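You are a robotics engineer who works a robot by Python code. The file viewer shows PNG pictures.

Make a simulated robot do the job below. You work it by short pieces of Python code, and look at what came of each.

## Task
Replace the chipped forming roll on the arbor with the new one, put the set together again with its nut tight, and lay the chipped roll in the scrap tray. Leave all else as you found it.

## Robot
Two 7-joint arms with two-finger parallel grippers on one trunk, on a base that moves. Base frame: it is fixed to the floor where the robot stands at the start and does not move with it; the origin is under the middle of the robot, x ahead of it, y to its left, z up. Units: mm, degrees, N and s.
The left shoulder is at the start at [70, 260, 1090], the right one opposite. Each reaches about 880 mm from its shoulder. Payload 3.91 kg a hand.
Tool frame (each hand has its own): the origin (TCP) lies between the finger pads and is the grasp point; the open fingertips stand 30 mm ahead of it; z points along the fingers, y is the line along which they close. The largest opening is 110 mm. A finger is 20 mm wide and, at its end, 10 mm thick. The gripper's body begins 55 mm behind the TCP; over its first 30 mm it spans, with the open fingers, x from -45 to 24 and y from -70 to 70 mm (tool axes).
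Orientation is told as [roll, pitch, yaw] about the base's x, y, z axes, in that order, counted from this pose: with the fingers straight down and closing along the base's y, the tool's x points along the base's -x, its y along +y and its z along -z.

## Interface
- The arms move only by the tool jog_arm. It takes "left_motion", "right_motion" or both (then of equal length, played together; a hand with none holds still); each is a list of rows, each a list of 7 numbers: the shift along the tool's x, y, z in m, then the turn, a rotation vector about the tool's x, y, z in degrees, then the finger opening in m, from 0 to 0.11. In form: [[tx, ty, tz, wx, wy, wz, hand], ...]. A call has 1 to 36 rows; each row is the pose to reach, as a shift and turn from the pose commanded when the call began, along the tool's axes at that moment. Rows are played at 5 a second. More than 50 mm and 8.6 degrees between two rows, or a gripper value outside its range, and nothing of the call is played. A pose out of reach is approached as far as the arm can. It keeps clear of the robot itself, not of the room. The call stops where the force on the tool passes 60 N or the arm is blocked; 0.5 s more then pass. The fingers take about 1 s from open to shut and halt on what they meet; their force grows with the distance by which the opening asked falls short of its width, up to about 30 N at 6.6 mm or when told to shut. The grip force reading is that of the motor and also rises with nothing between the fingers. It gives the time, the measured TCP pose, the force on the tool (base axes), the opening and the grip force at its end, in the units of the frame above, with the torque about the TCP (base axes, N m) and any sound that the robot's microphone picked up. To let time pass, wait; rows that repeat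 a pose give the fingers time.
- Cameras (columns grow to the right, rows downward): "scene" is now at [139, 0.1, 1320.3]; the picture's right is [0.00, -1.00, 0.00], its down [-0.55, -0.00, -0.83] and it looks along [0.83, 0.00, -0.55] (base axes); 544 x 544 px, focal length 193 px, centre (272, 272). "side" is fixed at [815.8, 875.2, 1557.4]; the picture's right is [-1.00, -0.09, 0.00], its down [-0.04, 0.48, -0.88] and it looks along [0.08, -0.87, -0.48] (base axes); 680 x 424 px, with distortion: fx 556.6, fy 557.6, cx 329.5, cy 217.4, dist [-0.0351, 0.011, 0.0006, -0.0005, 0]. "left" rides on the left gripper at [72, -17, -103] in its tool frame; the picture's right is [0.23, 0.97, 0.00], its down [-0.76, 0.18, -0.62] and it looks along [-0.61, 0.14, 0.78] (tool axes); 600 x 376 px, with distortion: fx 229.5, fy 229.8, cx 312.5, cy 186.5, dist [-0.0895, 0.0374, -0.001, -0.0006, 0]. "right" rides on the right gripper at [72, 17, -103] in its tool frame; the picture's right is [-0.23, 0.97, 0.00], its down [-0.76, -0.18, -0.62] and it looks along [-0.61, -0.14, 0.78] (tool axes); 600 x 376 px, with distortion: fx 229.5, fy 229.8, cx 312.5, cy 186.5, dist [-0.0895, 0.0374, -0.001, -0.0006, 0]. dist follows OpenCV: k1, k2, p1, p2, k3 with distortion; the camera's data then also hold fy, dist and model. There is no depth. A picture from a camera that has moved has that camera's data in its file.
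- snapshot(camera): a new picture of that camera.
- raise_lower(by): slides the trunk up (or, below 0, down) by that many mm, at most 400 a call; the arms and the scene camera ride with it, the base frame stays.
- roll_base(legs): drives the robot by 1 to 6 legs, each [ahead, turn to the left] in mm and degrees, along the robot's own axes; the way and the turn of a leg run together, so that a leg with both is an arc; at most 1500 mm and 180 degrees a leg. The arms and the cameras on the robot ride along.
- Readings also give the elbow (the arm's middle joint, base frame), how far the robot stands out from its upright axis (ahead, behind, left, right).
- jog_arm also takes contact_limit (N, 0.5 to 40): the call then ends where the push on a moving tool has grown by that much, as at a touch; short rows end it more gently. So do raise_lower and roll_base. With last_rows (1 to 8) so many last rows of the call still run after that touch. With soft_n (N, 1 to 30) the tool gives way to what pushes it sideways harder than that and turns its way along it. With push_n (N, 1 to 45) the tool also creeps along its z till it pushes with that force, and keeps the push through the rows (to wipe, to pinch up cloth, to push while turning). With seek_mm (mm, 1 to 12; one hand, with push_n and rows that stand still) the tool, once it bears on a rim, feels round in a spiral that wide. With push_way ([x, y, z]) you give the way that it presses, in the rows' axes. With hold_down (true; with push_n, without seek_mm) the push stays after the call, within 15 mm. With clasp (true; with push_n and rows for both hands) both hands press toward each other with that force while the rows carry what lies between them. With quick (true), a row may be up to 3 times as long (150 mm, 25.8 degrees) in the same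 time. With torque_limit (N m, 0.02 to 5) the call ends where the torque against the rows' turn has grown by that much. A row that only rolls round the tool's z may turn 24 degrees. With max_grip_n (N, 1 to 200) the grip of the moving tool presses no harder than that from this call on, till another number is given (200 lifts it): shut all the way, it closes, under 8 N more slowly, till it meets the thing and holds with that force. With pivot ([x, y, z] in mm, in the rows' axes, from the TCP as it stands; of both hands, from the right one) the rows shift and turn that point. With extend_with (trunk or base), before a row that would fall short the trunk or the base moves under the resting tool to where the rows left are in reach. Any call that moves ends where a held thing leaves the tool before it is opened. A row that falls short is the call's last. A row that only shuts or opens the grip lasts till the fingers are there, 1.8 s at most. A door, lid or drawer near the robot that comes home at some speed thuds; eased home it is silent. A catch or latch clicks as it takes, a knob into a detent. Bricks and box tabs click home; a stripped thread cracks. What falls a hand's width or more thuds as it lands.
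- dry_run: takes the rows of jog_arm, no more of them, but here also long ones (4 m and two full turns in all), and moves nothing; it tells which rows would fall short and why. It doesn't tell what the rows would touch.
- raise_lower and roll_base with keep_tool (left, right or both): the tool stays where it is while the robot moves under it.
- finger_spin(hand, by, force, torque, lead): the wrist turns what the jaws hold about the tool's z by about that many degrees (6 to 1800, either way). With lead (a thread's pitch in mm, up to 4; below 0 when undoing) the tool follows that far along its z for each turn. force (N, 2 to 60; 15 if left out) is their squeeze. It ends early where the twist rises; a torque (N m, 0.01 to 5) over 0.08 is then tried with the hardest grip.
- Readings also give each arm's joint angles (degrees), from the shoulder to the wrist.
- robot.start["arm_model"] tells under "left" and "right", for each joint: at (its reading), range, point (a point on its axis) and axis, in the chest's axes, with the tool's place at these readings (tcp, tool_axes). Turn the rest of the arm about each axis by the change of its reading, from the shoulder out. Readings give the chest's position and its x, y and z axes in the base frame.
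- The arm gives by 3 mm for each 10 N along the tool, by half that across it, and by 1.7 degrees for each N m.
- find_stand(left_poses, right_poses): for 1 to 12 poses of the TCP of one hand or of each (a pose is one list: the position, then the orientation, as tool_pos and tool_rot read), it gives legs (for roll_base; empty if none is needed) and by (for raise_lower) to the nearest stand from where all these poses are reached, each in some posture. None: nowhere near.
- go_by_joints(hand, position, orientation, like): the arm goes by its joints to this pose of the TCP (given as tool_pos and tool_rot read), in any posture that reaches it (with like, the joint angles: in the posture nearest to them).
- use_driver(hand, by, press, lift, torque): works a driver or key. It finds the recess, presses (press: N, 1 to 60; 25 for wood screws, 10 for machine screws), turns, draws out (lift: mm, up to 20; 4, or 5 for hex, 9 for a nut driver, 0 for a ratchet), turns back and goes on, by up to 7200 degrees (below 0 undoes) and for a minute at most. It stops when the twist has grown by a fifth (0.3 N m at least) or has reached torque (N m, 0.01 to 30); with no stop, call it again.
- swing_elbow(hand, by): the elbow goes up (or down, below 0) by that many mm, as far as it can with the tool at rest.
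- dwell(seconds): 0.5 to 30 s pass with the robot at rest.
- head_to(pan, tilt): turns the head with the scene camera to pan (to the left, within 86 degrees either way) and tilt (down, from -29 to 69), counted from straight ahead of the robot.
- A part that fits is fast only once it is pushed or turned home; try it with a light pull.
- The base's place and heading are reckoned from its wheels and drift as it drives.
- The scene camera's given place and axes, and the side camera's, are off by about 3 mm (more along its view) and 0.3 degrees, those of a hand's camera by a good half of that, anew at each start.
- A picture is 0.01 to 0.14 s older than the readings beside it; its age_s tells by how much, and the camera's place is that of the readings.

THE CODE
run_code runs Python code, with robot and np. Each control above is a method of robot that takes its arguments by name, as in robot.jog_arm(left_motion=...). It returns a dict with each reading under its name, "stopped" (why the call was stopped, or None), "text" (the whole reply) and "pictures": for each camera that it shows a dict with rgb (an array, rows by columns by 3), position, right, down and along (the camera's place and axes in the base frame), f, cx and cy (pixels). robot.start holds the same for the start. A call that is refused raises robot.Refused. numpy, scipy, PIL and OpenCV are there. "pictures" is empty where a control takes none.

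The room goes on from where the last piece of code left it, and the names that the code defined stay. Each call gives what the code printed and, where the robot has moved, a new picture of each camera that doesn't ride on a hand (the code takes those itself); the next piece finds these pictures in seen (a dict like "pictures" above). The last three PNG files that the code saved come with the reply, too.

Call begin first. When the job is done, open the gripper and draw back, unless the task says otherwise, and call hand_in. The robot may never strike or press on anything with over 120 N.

Request:
begin()

```text
The code runs in /workdir/runs/start0.
clock: 0.0
left_tool_pos: [355.4, 154.1, 1128.1]
left_tool_rot: [0.1, 0.0, 0.0]
left_ft_force: [-0.5, 0.5, 0.3]
left_ft_torque: [-0.01, 0.03, 0.0]
left_gripper_width: 109.9
left_grip_force: 0.0
left_joint angles: [141.6, 26.1, -91.0, 122.5, -81.2, 50.6, -169.8]
left_elbow: [289.6, 398.5, 1366.2]
right_tool_pos: [353.4, -158.6, 1101.1]
right_tool_rot: [0.2, -0.1, 0.0]
right_ft_force: [0.6, -0.4, 0.1]
right_ft_torque: [0.0, 0.02, -0.01]
right_gripper_width: 110.1
right_grip_force: 0.1
right_joint angles: [134.8, 27.4, -85.1, 127.3, -83.6, 46.8, -165.5]
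right_elbow: [317.1, -404.5, 1338.0]
trunk travel left (down, up): [-600.0, 340.0]
robot x, y, heading: [-2.5, -2.5, -0.2]
stands out: [403.0, 284.0, 459.0, 470.0]
chest position: [0.0, 0.1, 1089.7]
chest axes: [[1.0, 0.0, -0.0001], [0.0, 1.0, 0.0], [0.0001, 0.0, 1.0]]
head pan, tilt: [0.1, 33.6]
at 0 s; pictures: scene, side
```

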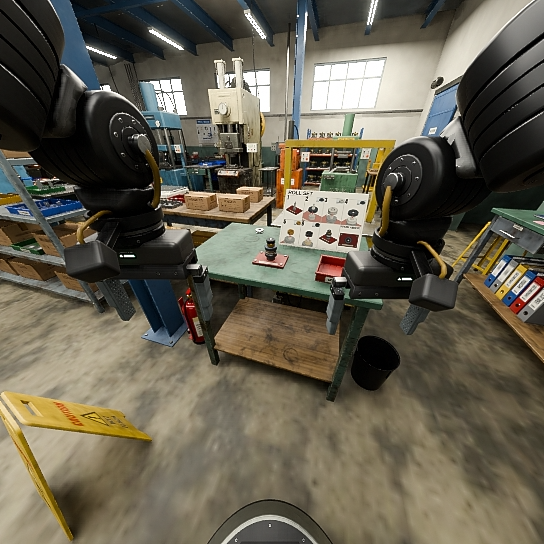

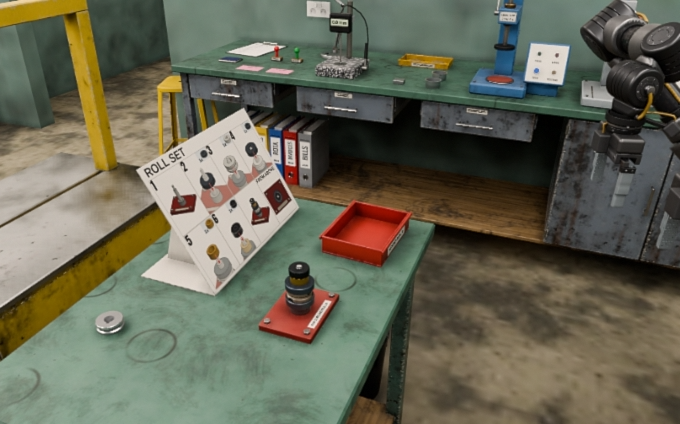

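```python
import numpy as np, cv2, json
from PIL import Image
s=robot.start
print(s.keys())
for k,v in s.items():
    if k not in('pictures','text'): print(k,v)
for k,p in s['pictures'].items():
    print(k,{a:b for a,b in p.items() if a!='rgb'})
def crop(p,box,sc,name):
    rgb=p['rgb'] if isinstance(p,dict) else p
    im=Image.fromarray(np.asarray(rgb).astype(np.uint8)).crop(box)
    im=im.resize((int(im.width*sc),int(im.height*sc)),Image.BICUBIC); im.save(name)
crop(s['pictures']['side'],(80,90,440,370),3.5,'a.png')
crop(s['pictures']['scene'],(180,170,400,330),5,'b.png')
```

```text
dict_keys(['stopped', 'text', 'clock', 'left_tool_pos', 'left_tool_rot', 'left_ft_force', 'left_ft_torque', 'left_gripper_width', 'left_grip_force', 'left_joint angles', 'left_elbow', 'right_tool_pos', 'right_tool_rot', 'right_ft_force', 'right_ft_torque', 'right_gripper_width', 'right_grip_force', 'right_joint angles', 'right_elbow', 'trunk travel left (down, up)', 'robot x, y, heading', 'stands out', 'chest position', 'chest axes', 'head pan, tilt', 'pictures', 'arm_model'])
stopped None
clock 0.0
left_tool_pos [355.4, 154.1, 1128.1]
left_tool_rot [0.1, 0.0, 0.0]
left_ft_force [-0.5, 0.5, 0.3]
left_ft_torque [-0.01, 0.03, 0.0]
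left_gripper_width 109.9
left_grip_force 0.0
left_joint angles [141.6, 26.1, -91.0, 122.5, -81.2, 50.6, -169.8]
left_elbow [289.6, 398.5, 1366.2]
right_tool_pos [353.4, -158.6, 1101.1]
right_tool_rot [0.2, -0.1, 0.0]
right_ft_force [0.6, -0.4, 0.1]
right_ft_torque [0.0, 0.02, -0.01]
right_gripper_width 110.1
right_grip_force 0.1
right_joint angles [134.8, 27.4, -85.1, 127.3, -83.6, 46.8, -165.5]
right_elbow [317.1, -404.5, 1338.0]
trunk travel left (down, up) [-600.0, 340.0]
robot x, y, heading [-2.5, -2.5, -0.2]
stands out [403.0, 284.0, 459.0, 470.0]
chest position [0.0, 0.1, 1089.7]
chest axes [[1.0, 0.0, -0.0001], [0.0, 1.0, 0.0], [0.0001, 0.0, 1.0]]
head pan, tilt [0.1, 33.6]
arm_model {'left': {'at': [141.62, 26.1, -90.98, 122.49, -81.24, 50.64, -169.84], 'range': [[-66.0, 170.0], [-23.0, 147.0], [-147.0, 147.0], [2.0, 144.0], [-84.0, 84.0], [-115.0, 115.0], [-172.0, 172.0]], 'point': [[69.8, 187.8, 0.1], [69.8, 260.2, 0.1], [133.1, 310.1, 80.0], [289.7, 398.8, 276.9], [295.6, 164.7, 278.5], [354.6, 154.2, 229.3], [354.7, 154.2, 174.3]], 'axis': [[0.0, -1.0, 0.0], [-0.784, 0.0, 0.6208], [-0.5575, -0.4399, -0.704], [0.7792, 0.0154, -0.6266], [-0.6241, 0.1113, -0.7734], [0.1759, 0.9844, -0.0003], [-0.0003, 0.0003, 1.0]], 'slides': [False, False, False, False, False, False, False], 'tcp': [354.7, 154.1, 39.3], 'tool_axes': [[-1.0, -0.0005, -0.0003], [-0.0005, 1.0, -0.0003], [0.0003, -0.0003, -1.0]]}, 'right': {'at': [134.78, 27.39, -85.11, 127.31, -83.65, 46.77, -165.47], 'range': [[-66.0, 170.0], [-23.0, 147.0], [-147.0, 147.0], [2.0, 144.0], [-84.0, 84.0], [-115.0, 115.0], [-172.0, 172.0]], 'point': [[69.8, -187.8, 0.1], [69.8, -260.1, 0.1], [141.4, -312.4, 71.1], [316.5, -406.8, 248.6], [297.4, -173.5, 254.1], [352.1, -159.3, 201.1], [352.2, -159.2, 146.1]], 'axis':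 [[0.0, -1.0, 0.0], [0.7044, 0.0, -0.7098], [0.6302, -0.4601, 0.6255], [-0.7297, -0.0757, 0.6795], [0.662, 0.1703, 0.7299], [-0.2507, 0.9681, 0.0015], [0.0014, 0.0019, -1.0]], 'slides': [False, False, False, False, False, False, False], 'tcp': [352.4, -158.9, 11.1], 'tool_axes': [[-1.0, 0.0002, -0.0014], [0.0002, 1.0, 0.0019], [0.0014, 0.0019, -1.0]]}}
scene {'position': array([1.3900e+02, 1.0000e-01, 1.3203e+03]), 'right': array([ 0.0013, -1.    ,  0.    ]), 'down': array([-5.540e-01, -7.000e-04, -8.325e-01]), 'along': array([ 0.8325,  0.0011, -0.554 ]), 'f': 193.3, 'cx': 272.0, 'cy': 272.0, 'age_s': 0.019}
right {'position': array([ 280.8, -142.1, 1203.5]), 'right': array([0.2274, 0.9738, 0.0026]), 'down': array([ 0.7606, -0.1794,  0.624 ]), 'along': array([ 0.6082, -0.1398, -0.7814]), 'f': 229.5, 'cx': 312.5, 'cy': 186.5, 'fy': 229.8, 'dist': array([-0.0895,  0.0374, -0.001 , -0.0006,  0.    ]), 'model': 'radial', 'age_s': 0.041}
left {'position': array([ 283.6,  137.8, 1232.8]), 'right': array([-0.2284,  0.9735,  0.0011]), 'down': array([0.7616, 0.178 , 0.6231]), 'along': array([ 0.6065,  0.1432, -0.7821]), 'f': 229.5, 'cx': 312.5, 'cy': 186.5, 'fy': 229.8, 'dist': array([-0.0895,  0.0374, -0.001 , -0.0006,  0.    ]), 'model': 'radial', 'age_s': 0.038}
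side {'position': array([ 815.8,  875.2, 1557.4]), 'right': array([-0.9963, -0.0863,  0.    ]), 'down': array([-0.0417,  0.4813, -0.8755]), 'along': array([ 0.0755, -0.8723, -0.4831]), 'f': 556.6, 'cx': 329.5, 'cy': 217.4, 'fy': 557.6, 'dist': array([-0.0351,  0.011 ,  0.0006, -0.0005,  0.    ]), 'model': 'radial', 'age_s': 0.108}
at 0 s; pictures: a.png, b.png
```

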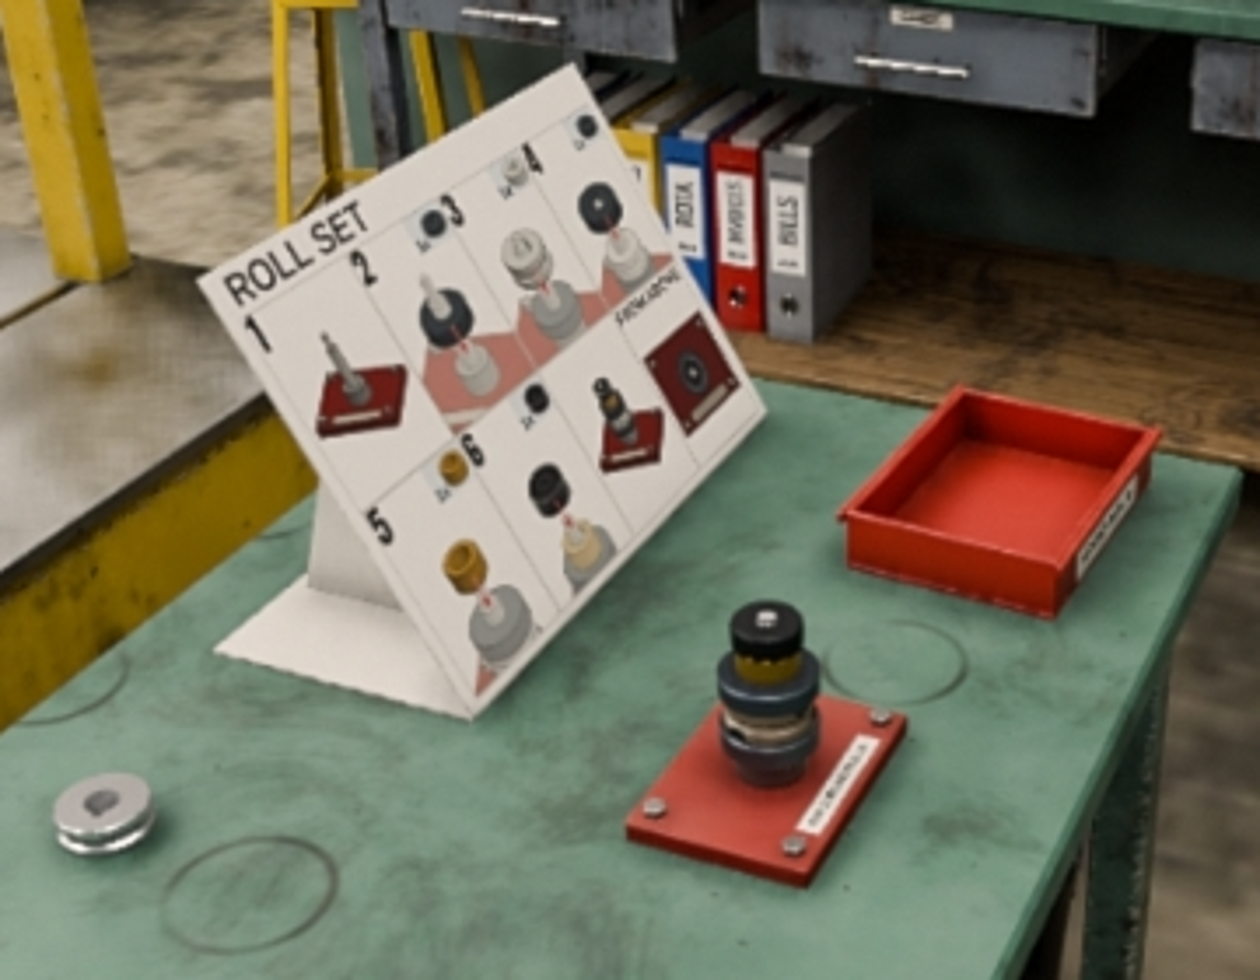

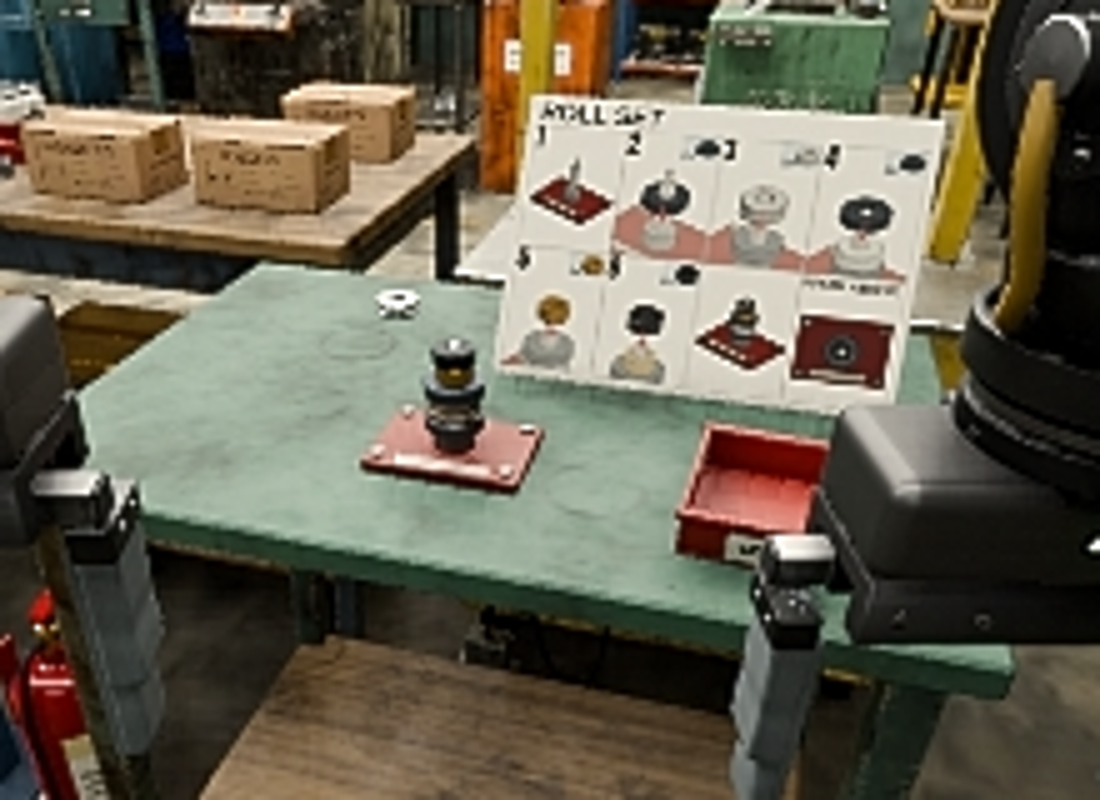

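```python
from scipy.spatial.transform import Rotation as Rot
def Kof(p):
    return np.array([[p['f'],0,p['cx']],[0,p.get('fy',p['f']),p['cy']],[0,0,1.]]), np.array(p.get('dist',np.zeros(5)),float)
def Rc(p):
    R=np.array([p['right'],p['down'],p['along']],float).T
    u,_,vt=np.linalg.svd(R); return u@vt
def ray(p,uv):
    K,d=Kof(p)
    n=cv2.undistortPointsIter(np.array([[uv]],float),K,d,None,None,(3,50,1e-9))[0,0]
    v=Rc(p)@np.array([n[0],n[1],1.]); return np.array(p['position'],float),v/np.linalg.norm(v)
def proj(p,X):
    K,d=Kof(p); X=np.atleast_2d(np.array(X,float))
    c=(X-np.array(p['position']))@Rc(p)
    return cv2.projectPoints(c,np.zeros(3),np.zeros(3),K,d)[0][:,0]
def onz(p,uv,z):
    o,v=ray(p,uv); return o+v*(z-o[2])/v[2]
def tri(*obs):
    A=np.zeros((3,3));b=np.zeros(3);rs=[]
    for p,uv in obs:
        o,v=ray(p,uv);M=np.eye(3)-np.outer(v,v);A+=M;b+=M@o;rs.append((o,M))
    X=np.linalg.solve(A,b);return X.round(1),[round(float(np.linalg.norm(M@(X-o))),1) for o,M in rs]
np.set_printoptions(suppress=True,precision=2,linewidth=160)
S=s['pictures']['side'];C=s['pictures']['scene']
fa=lambda x,y:(80+x/3.5-.5,90+y/3.5-.5); fb=lambda x,y:(180+x/5-.5,170+y/5-.5)
print('top',tri((S,fa(766,617)),(C,fb(453,345))))
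print('new',tri((S,fa(102,800)),(C,fb(398,297))))
print('plate FL',tri((S,fa(808,870)),(C,fb(362,462))))
print('plate FR',tri((S,fa(908,715)),(C,fb(517,483))))
print('table FR',tri((S,fa(1240,467)),(C,fb(1012,672))))
print('tray FL',tri((S,fa(1062,572)),(C,fb(678,514))))
print('tray BL',tri((S,fa(840,515)),(C,fb(706,424))))
print('card TL',tri((S,fa(197,280)),(C,fb(532,96))))
print('card TR',tri((S,fa(572,63)),(C,fb(943,122))))
print('card BL',tri((S,fa(472,717)),(C,fb(497,372))))
print('card BR',tri((S,fa(767,412)),(C,fb(893,415))))
```

```text
top (array([948.9,   8. , 966.3]), [3.5, 3.5])
new (array([1308. ,   81.3,  873.5]), [3.9, 3.9])
plate FL (array([917.1,  92.3, 863.5]), [4.5, 4.5])
plate FR (array([875.4, -49. , 864.6]), [2.5, 2.5])
table FR (array([ 653.2, -394.3,  846.1]), [4.5, 4.5])
tray FL (array([ 786.8, -173.5,  890.1]), [2.1, 2.1])
tray BL (array([ 933.8, -226.4,  892.8]), [2.3, 2.3])
card TL (array([1275.6,  -75.7, 1115.8]), [2.8, 2.8])
card TR (array([1154.7, -477.2, 1114.3]), [3.3, 3.3])
card BL (array([1135.7,  -39.4,  851.5]), [3.9, 3.9])
card BR (array([1012.7, -436.5,  858.3]), [0.1, 0.1])
at 0 s; pictures: none, as the robot has not moved
```

```python
for n,uv in dict(fl=fb(150,520),fm=fb(560,595),fr=fb(1012,650),left=fb(80,395),bl=fb(262,265)).items(): print(n,onz(C,uv,850))
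for n,uv in dict(fr=(435,223),f2=(345,420),b=(0,360),b2=(165,235),r=(300,198)).items(): print(n,onz(S,uv,850))
for n,uv in dict(legFR=(331,399),legFL=(214,364),bin=(370,388),ext=(198,342),sign=(150,440),sign2=(72,538)).items(): print(n,onz(C,uv,0))
print(robot.find_stand(left_poses=[[949,8,960,0,0,-17],[1308,81,880,0,0,-17]],right_poses=[[949,8,960,0,0,-17],[830,-270,900,0,0,-17]]))
```

```text
fl [833.62 272.33 850.  ]
fm [729.89 -75.03 850.  ]
fr [ 666.64 -396.84  850.  ]
left [1073.12  412.38  850.  ]
bl [1483.2   288.12  850.  ]
fr [ 651.83 -395.85  850.  ]
f2 [844.36 258.89 850.  ]
b [1475.3   181.15  850.  ]
b2 [1327.4 -276.4  850. ]
r [1018.63 -507.05  850.  ]
legFR [ 701.33 -365.18    0.  ]
legFL [928.82 418.05   0.  ]
bin [ 766.45 -634.38    0.  ]
ext [1113.45  592.22    0.  ]
sign [500.91 652.85   0.  ]
sign2 [192.44 803.94   0.  ]
{'stopped': None, 'text': 'legs: None\nby: None', 'legs': None, 'by': None, 'pictures': {}}
at 0 s; pictures: scene, side
```

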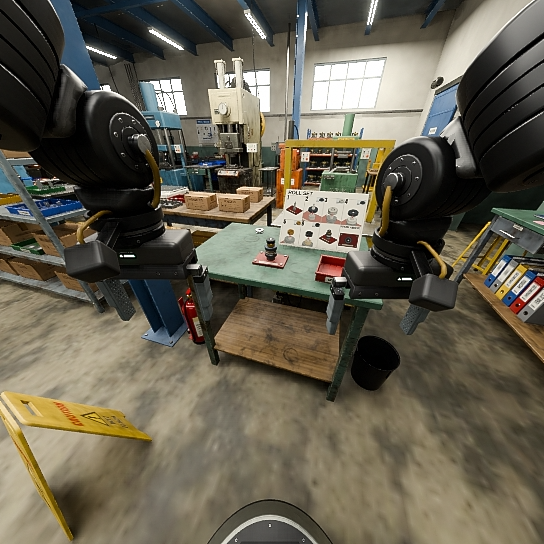

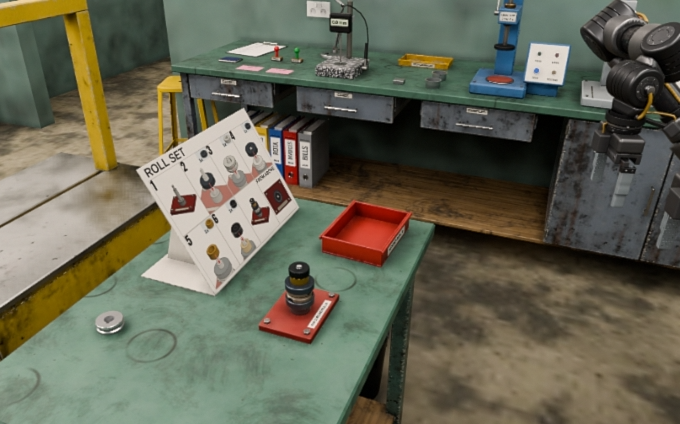

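```python
r=robot.roll_base(legs=[[0,18.5],[475,0],[0,-34.6]])
print(r['text'])
```

```text
clock: 5.7
left_tool_pos: [830.3, 198.9, 1129.0]
left_tool_rot: [-0.1, 0.0, -16.0]
left_ft_force: [0.4, -0.5, 0.4]
left_ft_torque: [-0.01, 0.0, -0.01]
left_gripper_width: 109.9
left_grip_force: 0.0
left_joint angles: [141.6, 26.1, -90.9, 122.5, -81.3, 50.7, -169.7]
left_elbow: [836.0, 447.2, 1369.1]
right_tool_pos: [741.6, -101.9, 1102.6]
right_tool_rot: [0.1, 0.0, -16.2]
right_ft_force: [-0.2, 0.2, -0.2]
right_ft_torque: [-0.02, -0.01, 0.03]
right_gripper_width: 110.1
right_grip_force: 0.0
right_joint angles: [134.7, 27.4, -85.0, 127.4, -83.7, 46.8, -165.4]
right_elbow: [639.6, -330.8, 1339.2]
trunk travel left (down, up): [-600.0, 340.0]
robot x, y, heading: [446.4, 151.9, -16.0]
stands out: [403.0, 284.0, 459.0, 469.0]
chest position: [446.8, 148.1, 1089.9]
chest axes: [[0.9609, -0.2768, -0.0001], [0.2768, 0.9609, -0.0007], [0.0003, 0.0006, 1.0]]
head pan, tilt: [0.1, 33.6]
at 6 s; pictures: scene, side
```

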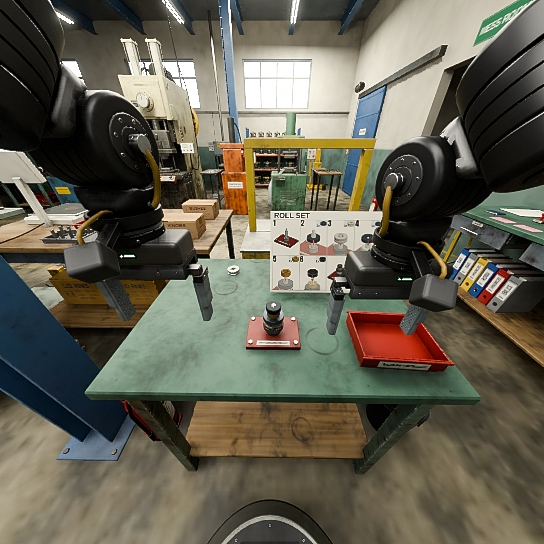

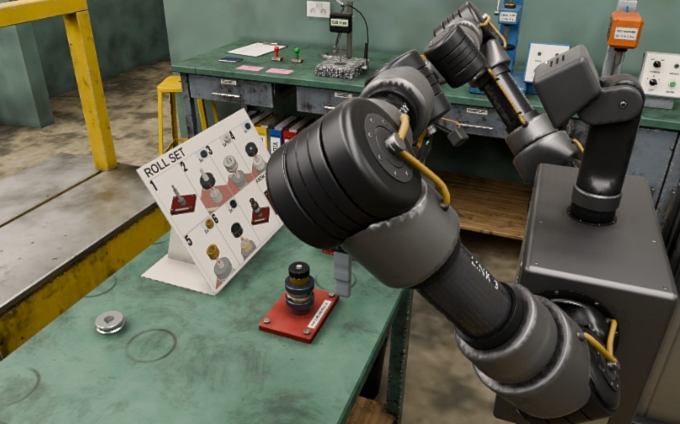

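```python
R0=np.diag([-1.,1,-1])
def RT(rpy): return Rot.from_euler('xyz',rpy,degrees=True).as_matrix()@R0
def rpyof(R): return Rot.from_matrix(R@R0).as_euler('xyz',degrees=True)
last=r
G={'left':110.,'right':110.}
def upd(r):
    global last
    if 'left_tool_pos' in r: last=r
    return r
def pose(h): return np.array(last[h+'_tool_pos'],float),RT(last[h+'_tool_rot'])
def show(h,r=None):
    r=r or last
    print(h,'t',r['clock'],'pos',r[h+'_tool_pos'],'rot',r[h+'_tool_rot'],'F',r[h+'_ft_force'],'T',r[h+'_ft_torque'],'w',r[h+'_gripper_width'],'gf',r[h+'_grip_force'],'J',r[h+'_joint angles'],'stop',r['stopped'])
    std=('clock','left_','right_','trunk travel','robot x','stands out','chest ','head pan')
    for l in r['text'].split('\n'):
        if not l.startswith(std): print('   >',l)
def mkrows(h,pos=None,rot=None,g=None,step=30,astep=6,hold=0):
    p0,Ra=pose(h)
    p1=p0 if pos is None else np.array(pos,float)
    Rb=Ra if rot is None else (np.array(rot) if np.shape(rot)==(3,3) else RT(rot))
    d=Ra.T@(p1-p0); w=Rot.from_matrix(Ra.T@Rb).as_rotvec(degrees=True)
    n=int(max(1,np.ceil(np.linalg.norm(d)/step),np.ceil(np.linalg.norm(w)/astep)))
    gg=G[h] if g is None else g
    rows=[list(d*(i/n)/1000)+list(w*i/n)+[gg/1000] for i in range(1,n+1)]
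    return [[float(x) for x in q] for q in rows+[rows[-1]]*hold]
def move(h,pos=None,rot=None,g=None,step=30,astep=6,hold=0,quiet=False,**kw):
    rows=mkrows(h,pos,rot,g,step,astep,hold)
    if g is not None: G[h]=g
    r=upd(robot.jog_arm(**{h+'_motion':rows},**kw))
    if not quiet or r['stopped']: show(h)
    return r
def dry(h,pos=None,rot=None):
    rows=mkrows(h,pos,rot,None,45,8)
    print(robot.dry_run(**{h+'_motion':rows})['text'])
def grip(h,g,n=2,**kw):
    G[h]=g
    r=upd(robot.jog_arm(**{h+'_motion':[[0,0,0,0,0,0,g/1000]]*n},**kw)); show(h); return r
def snap(c,name=None,sc=2,box=None):
    r=robot.snapshot(camera=c); p=r['pictures'][c]
    if name:
        H,W=p['rgb'].shape[:2]; crop(p,box or (0,0,W,H),sc,name)
    return p
L0=snap('left','a.png');R0p=snap('right','b.png')
C1=seen['scene']
crop(C1,(200,200,400,380),5,'c.png')
```

```text
at 6 s; pictures: a.png, b.png, c.png
```

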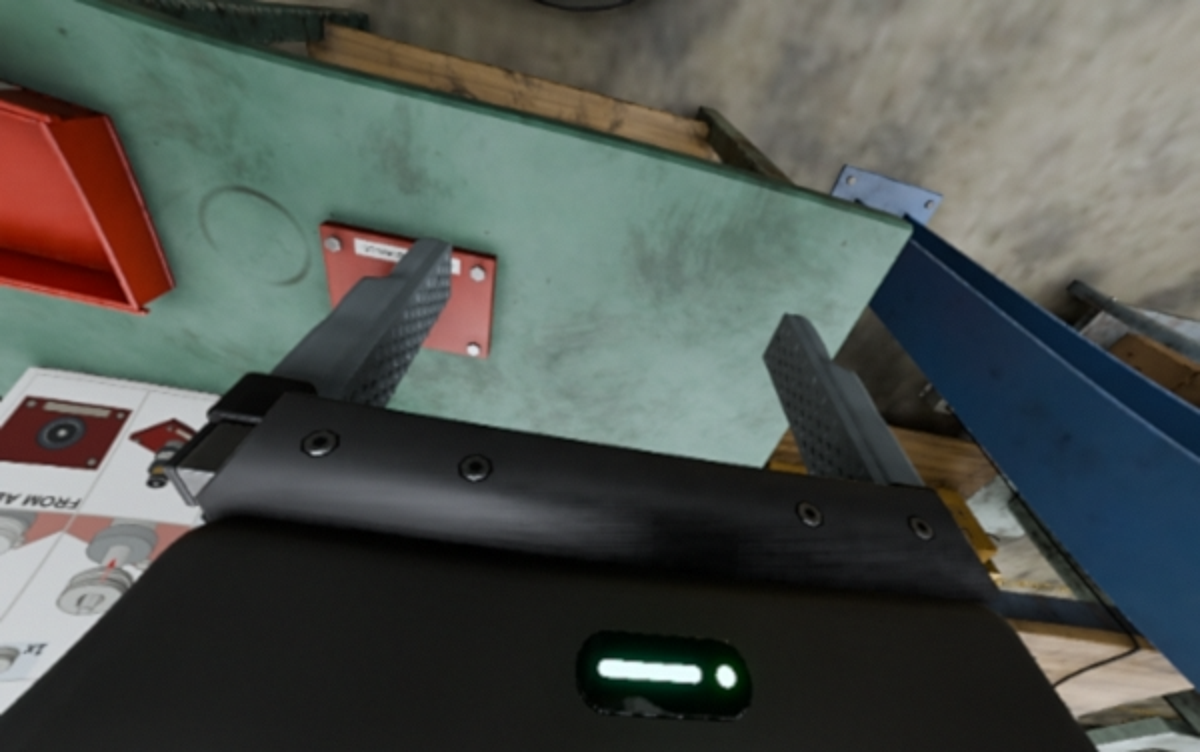

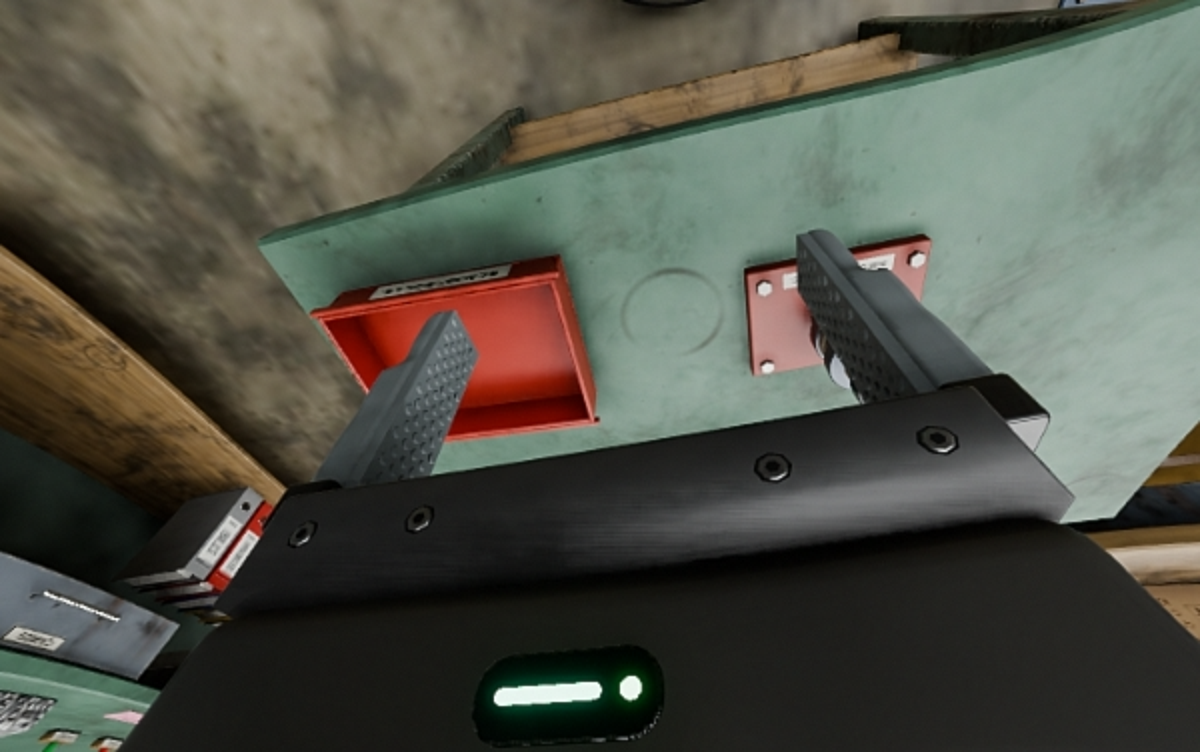

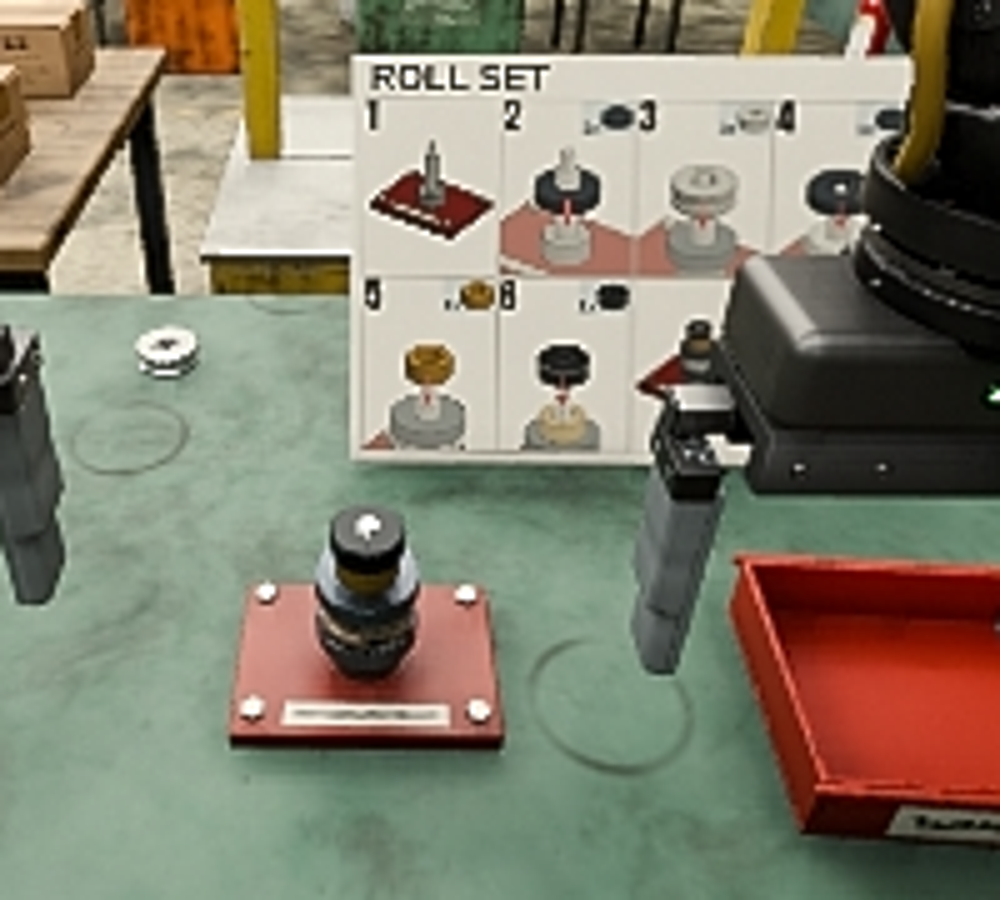

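```python
YAW=-16.2
nn=np.array([np.cos(np.radians(YAW)),np.sin(np.radians(YAW)),0]);tt=np.array([-nn[1],nn[0],0]);zz=np.array([0,0,1.])
def T(n,t,z): return nn*n+tt*t+zz*z
def NT(X): X=np.array(X);return np.array([X@nn,X@tt,X[2]])
CAM={'left':np.array([72,-17,-103.]),'right':np.array([72,17,-103.])}
def tcp_for_cam(h,c,rot): return np.array(c)-RT(rot)@CAM[h]
def up(p,name,sc=2,box=None):
    H,W=p['rgb'].shape[:2]; box=box or (0,0,W,H)
    im=Image.fromarray(np.asarray(p['rgb']).astype(np.uint8)).crop(box)
    im.resize((int(im.width*sc),int(im.height*sc)),Image.BICUBIC).rotate(180).save(name)
print(NT(pose('right')[0]),NT(pose('left')[0]))
rot=[0,-42,YAW]
p=tcp_for_cam('right',T(930,70,1130),rot);print(NT(p))
dry('right',p,rot)
```

```text
[ 740.58  109.05 1102.6 ] [ 741.84  422.65 1129.  ]
[1052.43   53.   1101.63]
right hand would fall short: row 3, 4, 5, 6, 7, 8 (row 3: joint 3, 7 at its end (1 is at the shoulder); short by 12.0 mm and 1.0 degrees; another posture of the arm reaches the last pose; with extend_with the robot looks for a place from which the rows are in reach)
at 6 s; pictures: scene, side
```

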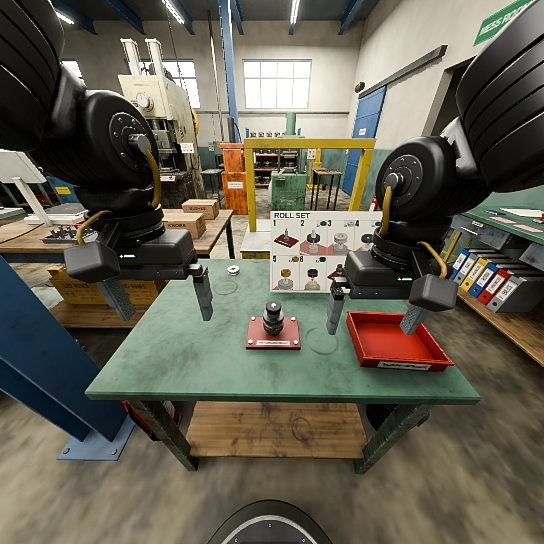

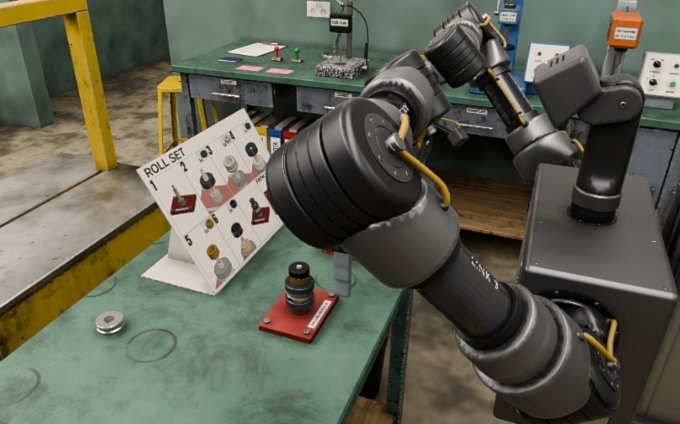

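```python
from scipy.optimize import least_squares
AM=s['arm_model']
def fk(h,q,pts=False):
    m=AM[h];R=np.eye(3);t=np.zeros(3);P=[]
    for i in range(7):
        a=np.array(m['axis'][i]);a=a/np.linalg.norm(a);p=np.array(m['point'][i])
        P.append(R@p+t)
        Ri=Rot.from_rotvec(a*np.radians(q[i]-m['at'][i])).as_matrix()
        t=R@(p-Ri@p)+t;R=R@Ri
    X=R@np.array(m['tcp'])+t;Rt=R@np.array(m['tool_axes']).T
    return (X,Rt,np.array(P)) if pts else (X,Rt)
def chest(): return np.array(last['chest position']),np.array(last['chest axes']).T
def ik(h,pos,rot,n=25,q0=None,ch=None,top=4):
    c,Rch=ch or chest()
    Rb=np.array(rot) if np.shape(rot)==(3,3) else RT(rot)
    pc=Rch.T@(np.array(pos)-c);Rc_=Rch.T@Rb
    rg=np.array(AM[h]['range']);mid=rg.mean(1);half=(rg[:,1]-rg[:,0])/2
    def f(q):
        X,R=fk(h,q)
        return np.r_[X-pc,3*Rot.from_matrix(Rc_.T@R).as_rotvec(degrees=True),2*((q-mid)/half)**3]
    out=[];rs=np.random.RandomState(0)
    for k in range(n):
        x0=np.clip(q0,rg[:,0]+.1,rg[:,1]-.1) if (k==0 and q0 is not None) else mid+half*rs.uniform(-.8,.8,7)
        z=least_squares(f,x0,bounds=(rg[:,0],rg[:,1]),max_nfev=60)
        e=np.linalg.norm(z.fun[:6])
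        if e<2 and not any(np.abs(z.x-o[1]).max()<8 for o in out):
            out.append((np.min(np.minimum(z.x-rg[:,0],rg[:,1]-z.x)),z.x,NT(Rch@fk(h,z.x,True)[2][3]+c)))
    out.sort(key=lambda o:-o[0]);return out[:top]
c,Rch=chest()
for h in('left','right'):
    X,R=fk(h,last[h+'_joint angles']);print(Rch@X+c,last[h+'_tool_pos'])
import time;t0=time.time()
for h,p_,rot in [('right',p,[0,-42,YAW]),('right',T(909,274,960),[0,0,YAW]),('right',T(909,274,960),[0,0,YAW+90]),('right',T(909,274,960),[0,0,YAW+180]),('right',T(909,274,960),[0,0,YAW-90]),('left',T(909,274,960),[0,0,YAW+180]),('left',T(909,274,960),[0,0,YAW-90])]:
    print(h,rot)
    for o in ik(h,p_,rot,10): print('  ',round(o[0]),o[1].round(),o[2].round())
print(time.time()-t0)
```

```text
[ 830.01  198.12 1129.18] [830.3, 198.9, 1129.0]
[ 741.03 -102.16 1100.79] [741.6, -101.9, 1102.6]
right [0, -42, -16.2]
   15 [ 128.   27. -110.   94.  -68.   -5.  157.] [ 740. -139. 1299.]
right [0, 0, -16.2]
   0 [ 129.   -8. -128.   88.  -47.   40. -172.] [ 758.   82. 1310.]
right [0, 0, 73.8]
   18 [ 123.   -5. -118.   85.  -62.   35.   91.] [ 779.   67. 1284.]
right [0, 0, 163.8]
   18 [ 123.   -5. -118.   85.  -62.   36.    1.] [ 779.   67. 1285.]
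right [0, 0, -106.2]
   18 [ 124.   -5. -118.   86.  -61.   36.  -89.] [ 778.   67. 1285.]
left [0, 0, 163.8]
   20 [ 124.   -3. -118.   87.  -62.   35.    1.] [ 778.  480. 1286.]
left [0, 0, -106.2]
   20 [ 123.   -3. -118.   87.  -62.   35.   91.] [ 779.  480. 1285.]
8.104607820510864
at 6 s; pictures: none, as the robot has not moved
```

```python
def ori(az,tilt,spin): return Rot.from_euler('z',YAW+az,degrees=True).as_matrix()@Rot.from_euler('y',-tilt,degrees=True).as_matrix()@Rot.from_euler('z',spin,degrees=True).as_matrix()@R0
def tcp_for_cam(h,c,R): return np.array(c)-R@CAM[h]
move('right',T(780,60,1120),ori(0,0,-90),astep=8)
move('right',T(800,50,1120),ori(0,0,-179),astep=8)
Rv=ori(0,75,180);p=tcp_for_cam('right',T(960,80,1160),Rv);print(NT(p))
dry('right',p,Rv)
```

```text
right t 8.5 pos [766.3, -161.7, 1117.7] rot [-0.2, 0.1, -105.9] F [-0.2, 0.2, -0.4] T [-0.05, 0.01, 0.01] w 110.1 gf 0.0 J [149.9, 30.0, -112.2, 120.2, -72.6, 49.1, -92.5] stop None
   > right joints allow a turn about the tool's z of: [260.0, -80.0]
right t 11.6 pos [782.6, -175.4, 1120.7] rot [0.0, 0.0, 164.5] F [-0.1, 0.4, -1.0] T [0.0, 0.02, 0.01] w 110.1 gf 0.1 J [150.6, 29.0, -116.5, 116.2, -72.8, 48.9, -8.2] stop None
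   > right joints allow a turn about the tool's z of: [180.0, -170.0]
[1040.86   97.   1063.79]
every row is in reach
at 12 s; pictures: scene, side
```

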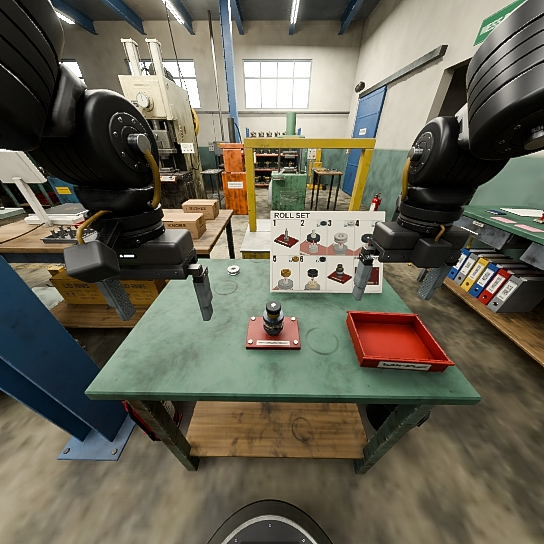

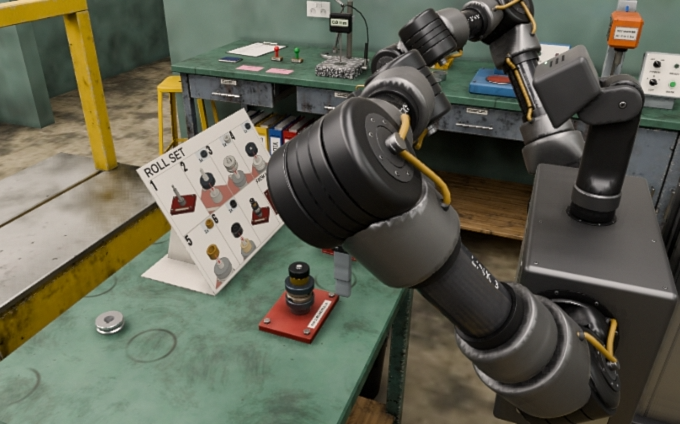

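```python
move('right',p,Rv)
P1=snap('right','a.png',2.5)
```

```text
right t 14.7 pos [1025.7, -194.4, 1064.3] rot [0.8, 75.1, 164.7] F [-0.4, -0.7, -0.2] T [0.04, -0.03, -0.02] w 110.1 gf 0.0 J [127.6, 18.2, -126.4, 116.8, -61.0, -52.8, 6.4] stop None
   > right joints allow a turn about the tool's z of: [170.0, -180.0]
at 15 s; pictures: scene, side, a.png
```

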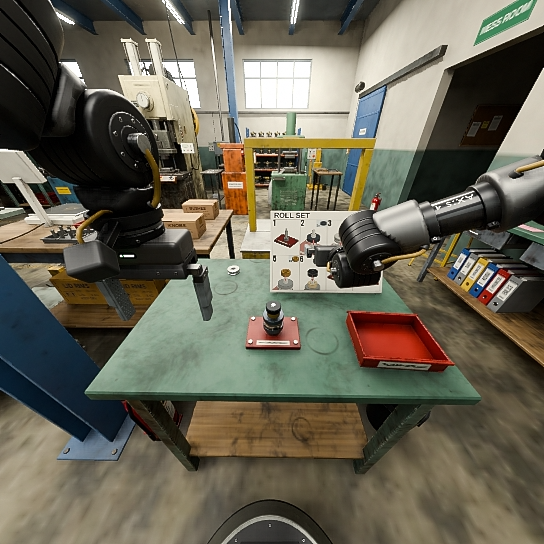

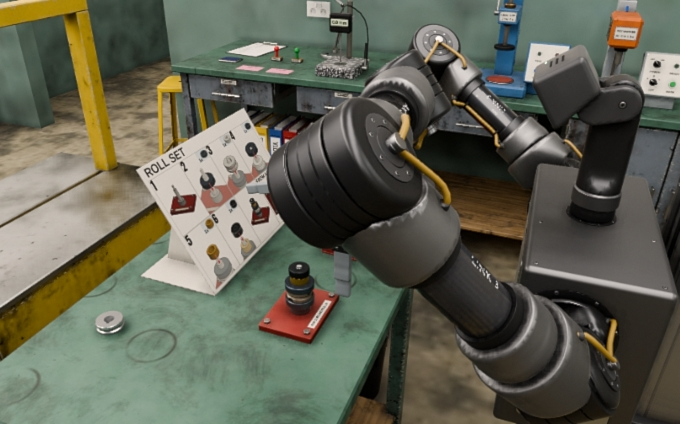

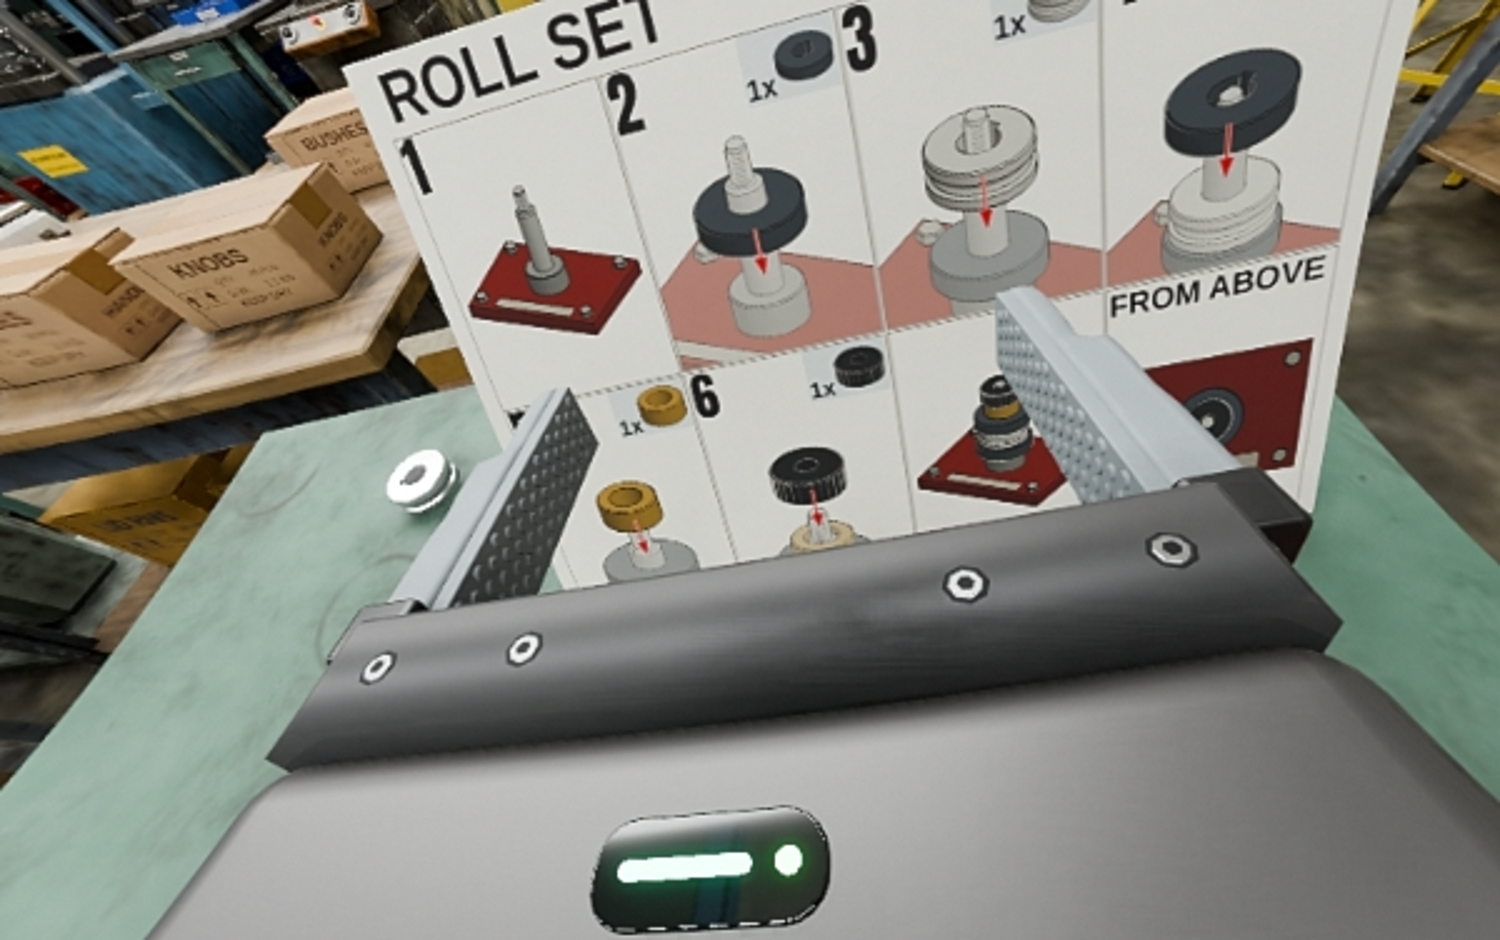

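```python
move('right',T(1125,80,1030),Rv)
P2=snap('right','a.png',2.5,(0,0,600,260))
move('right',T(1125,190,1030),Rv)
P3=snap('right','b.png',2.5,(0,0,600,260))
move('right',T(1125,-20,1030),Rv)
P4=snap('right','c.png',2.5,(0,0,600,260))
```

```text
right t 15.9 pos [1104.0, -238.5, 1031.2] rot [0.7, 75.0, 164.5] F [0.8, 0.9, 0.0] T [0.03, 0.0, -0.01] w 110.1 gf 0.0 J [115.6, 25.0, -123.2, 99.2, -36.4, -51.2, -28.1] stop None
   > right joints allow a turn about the tool's z of: [360.0, -160.0]
right t 17.4 pos [1133.7, -130.8, 1029.1] rot [-1.2, 74.9, 162.6] F [0.2, -0.9, -0.1] T [0.02, 0.0, 0.0] w 110.1 gf 0.1 J [111.0, 9.9, -114.3, 90.1, -52.8, -52.9, -15.9] stop None
   > right joints allow a turn about the tool's z of: [360.0, -180.0]
right t 19.4 pos [1071.9, -332.2, 1031.9] rot [-1.1, 74.9, 162.8] F [-0.7, 0.3, -0.2] T [0.0, -0.02, -0.01] w 110.1 gf 0.1 J [114.3, 41.2, -123.1, 102.2, -21.9, -47.2, -48.2] stop None
   > right joints allow a turn about the tool's z of: [360.0, -140.0]
at 19 s; pictures: scene, side, a.png, b.png, c.png
```

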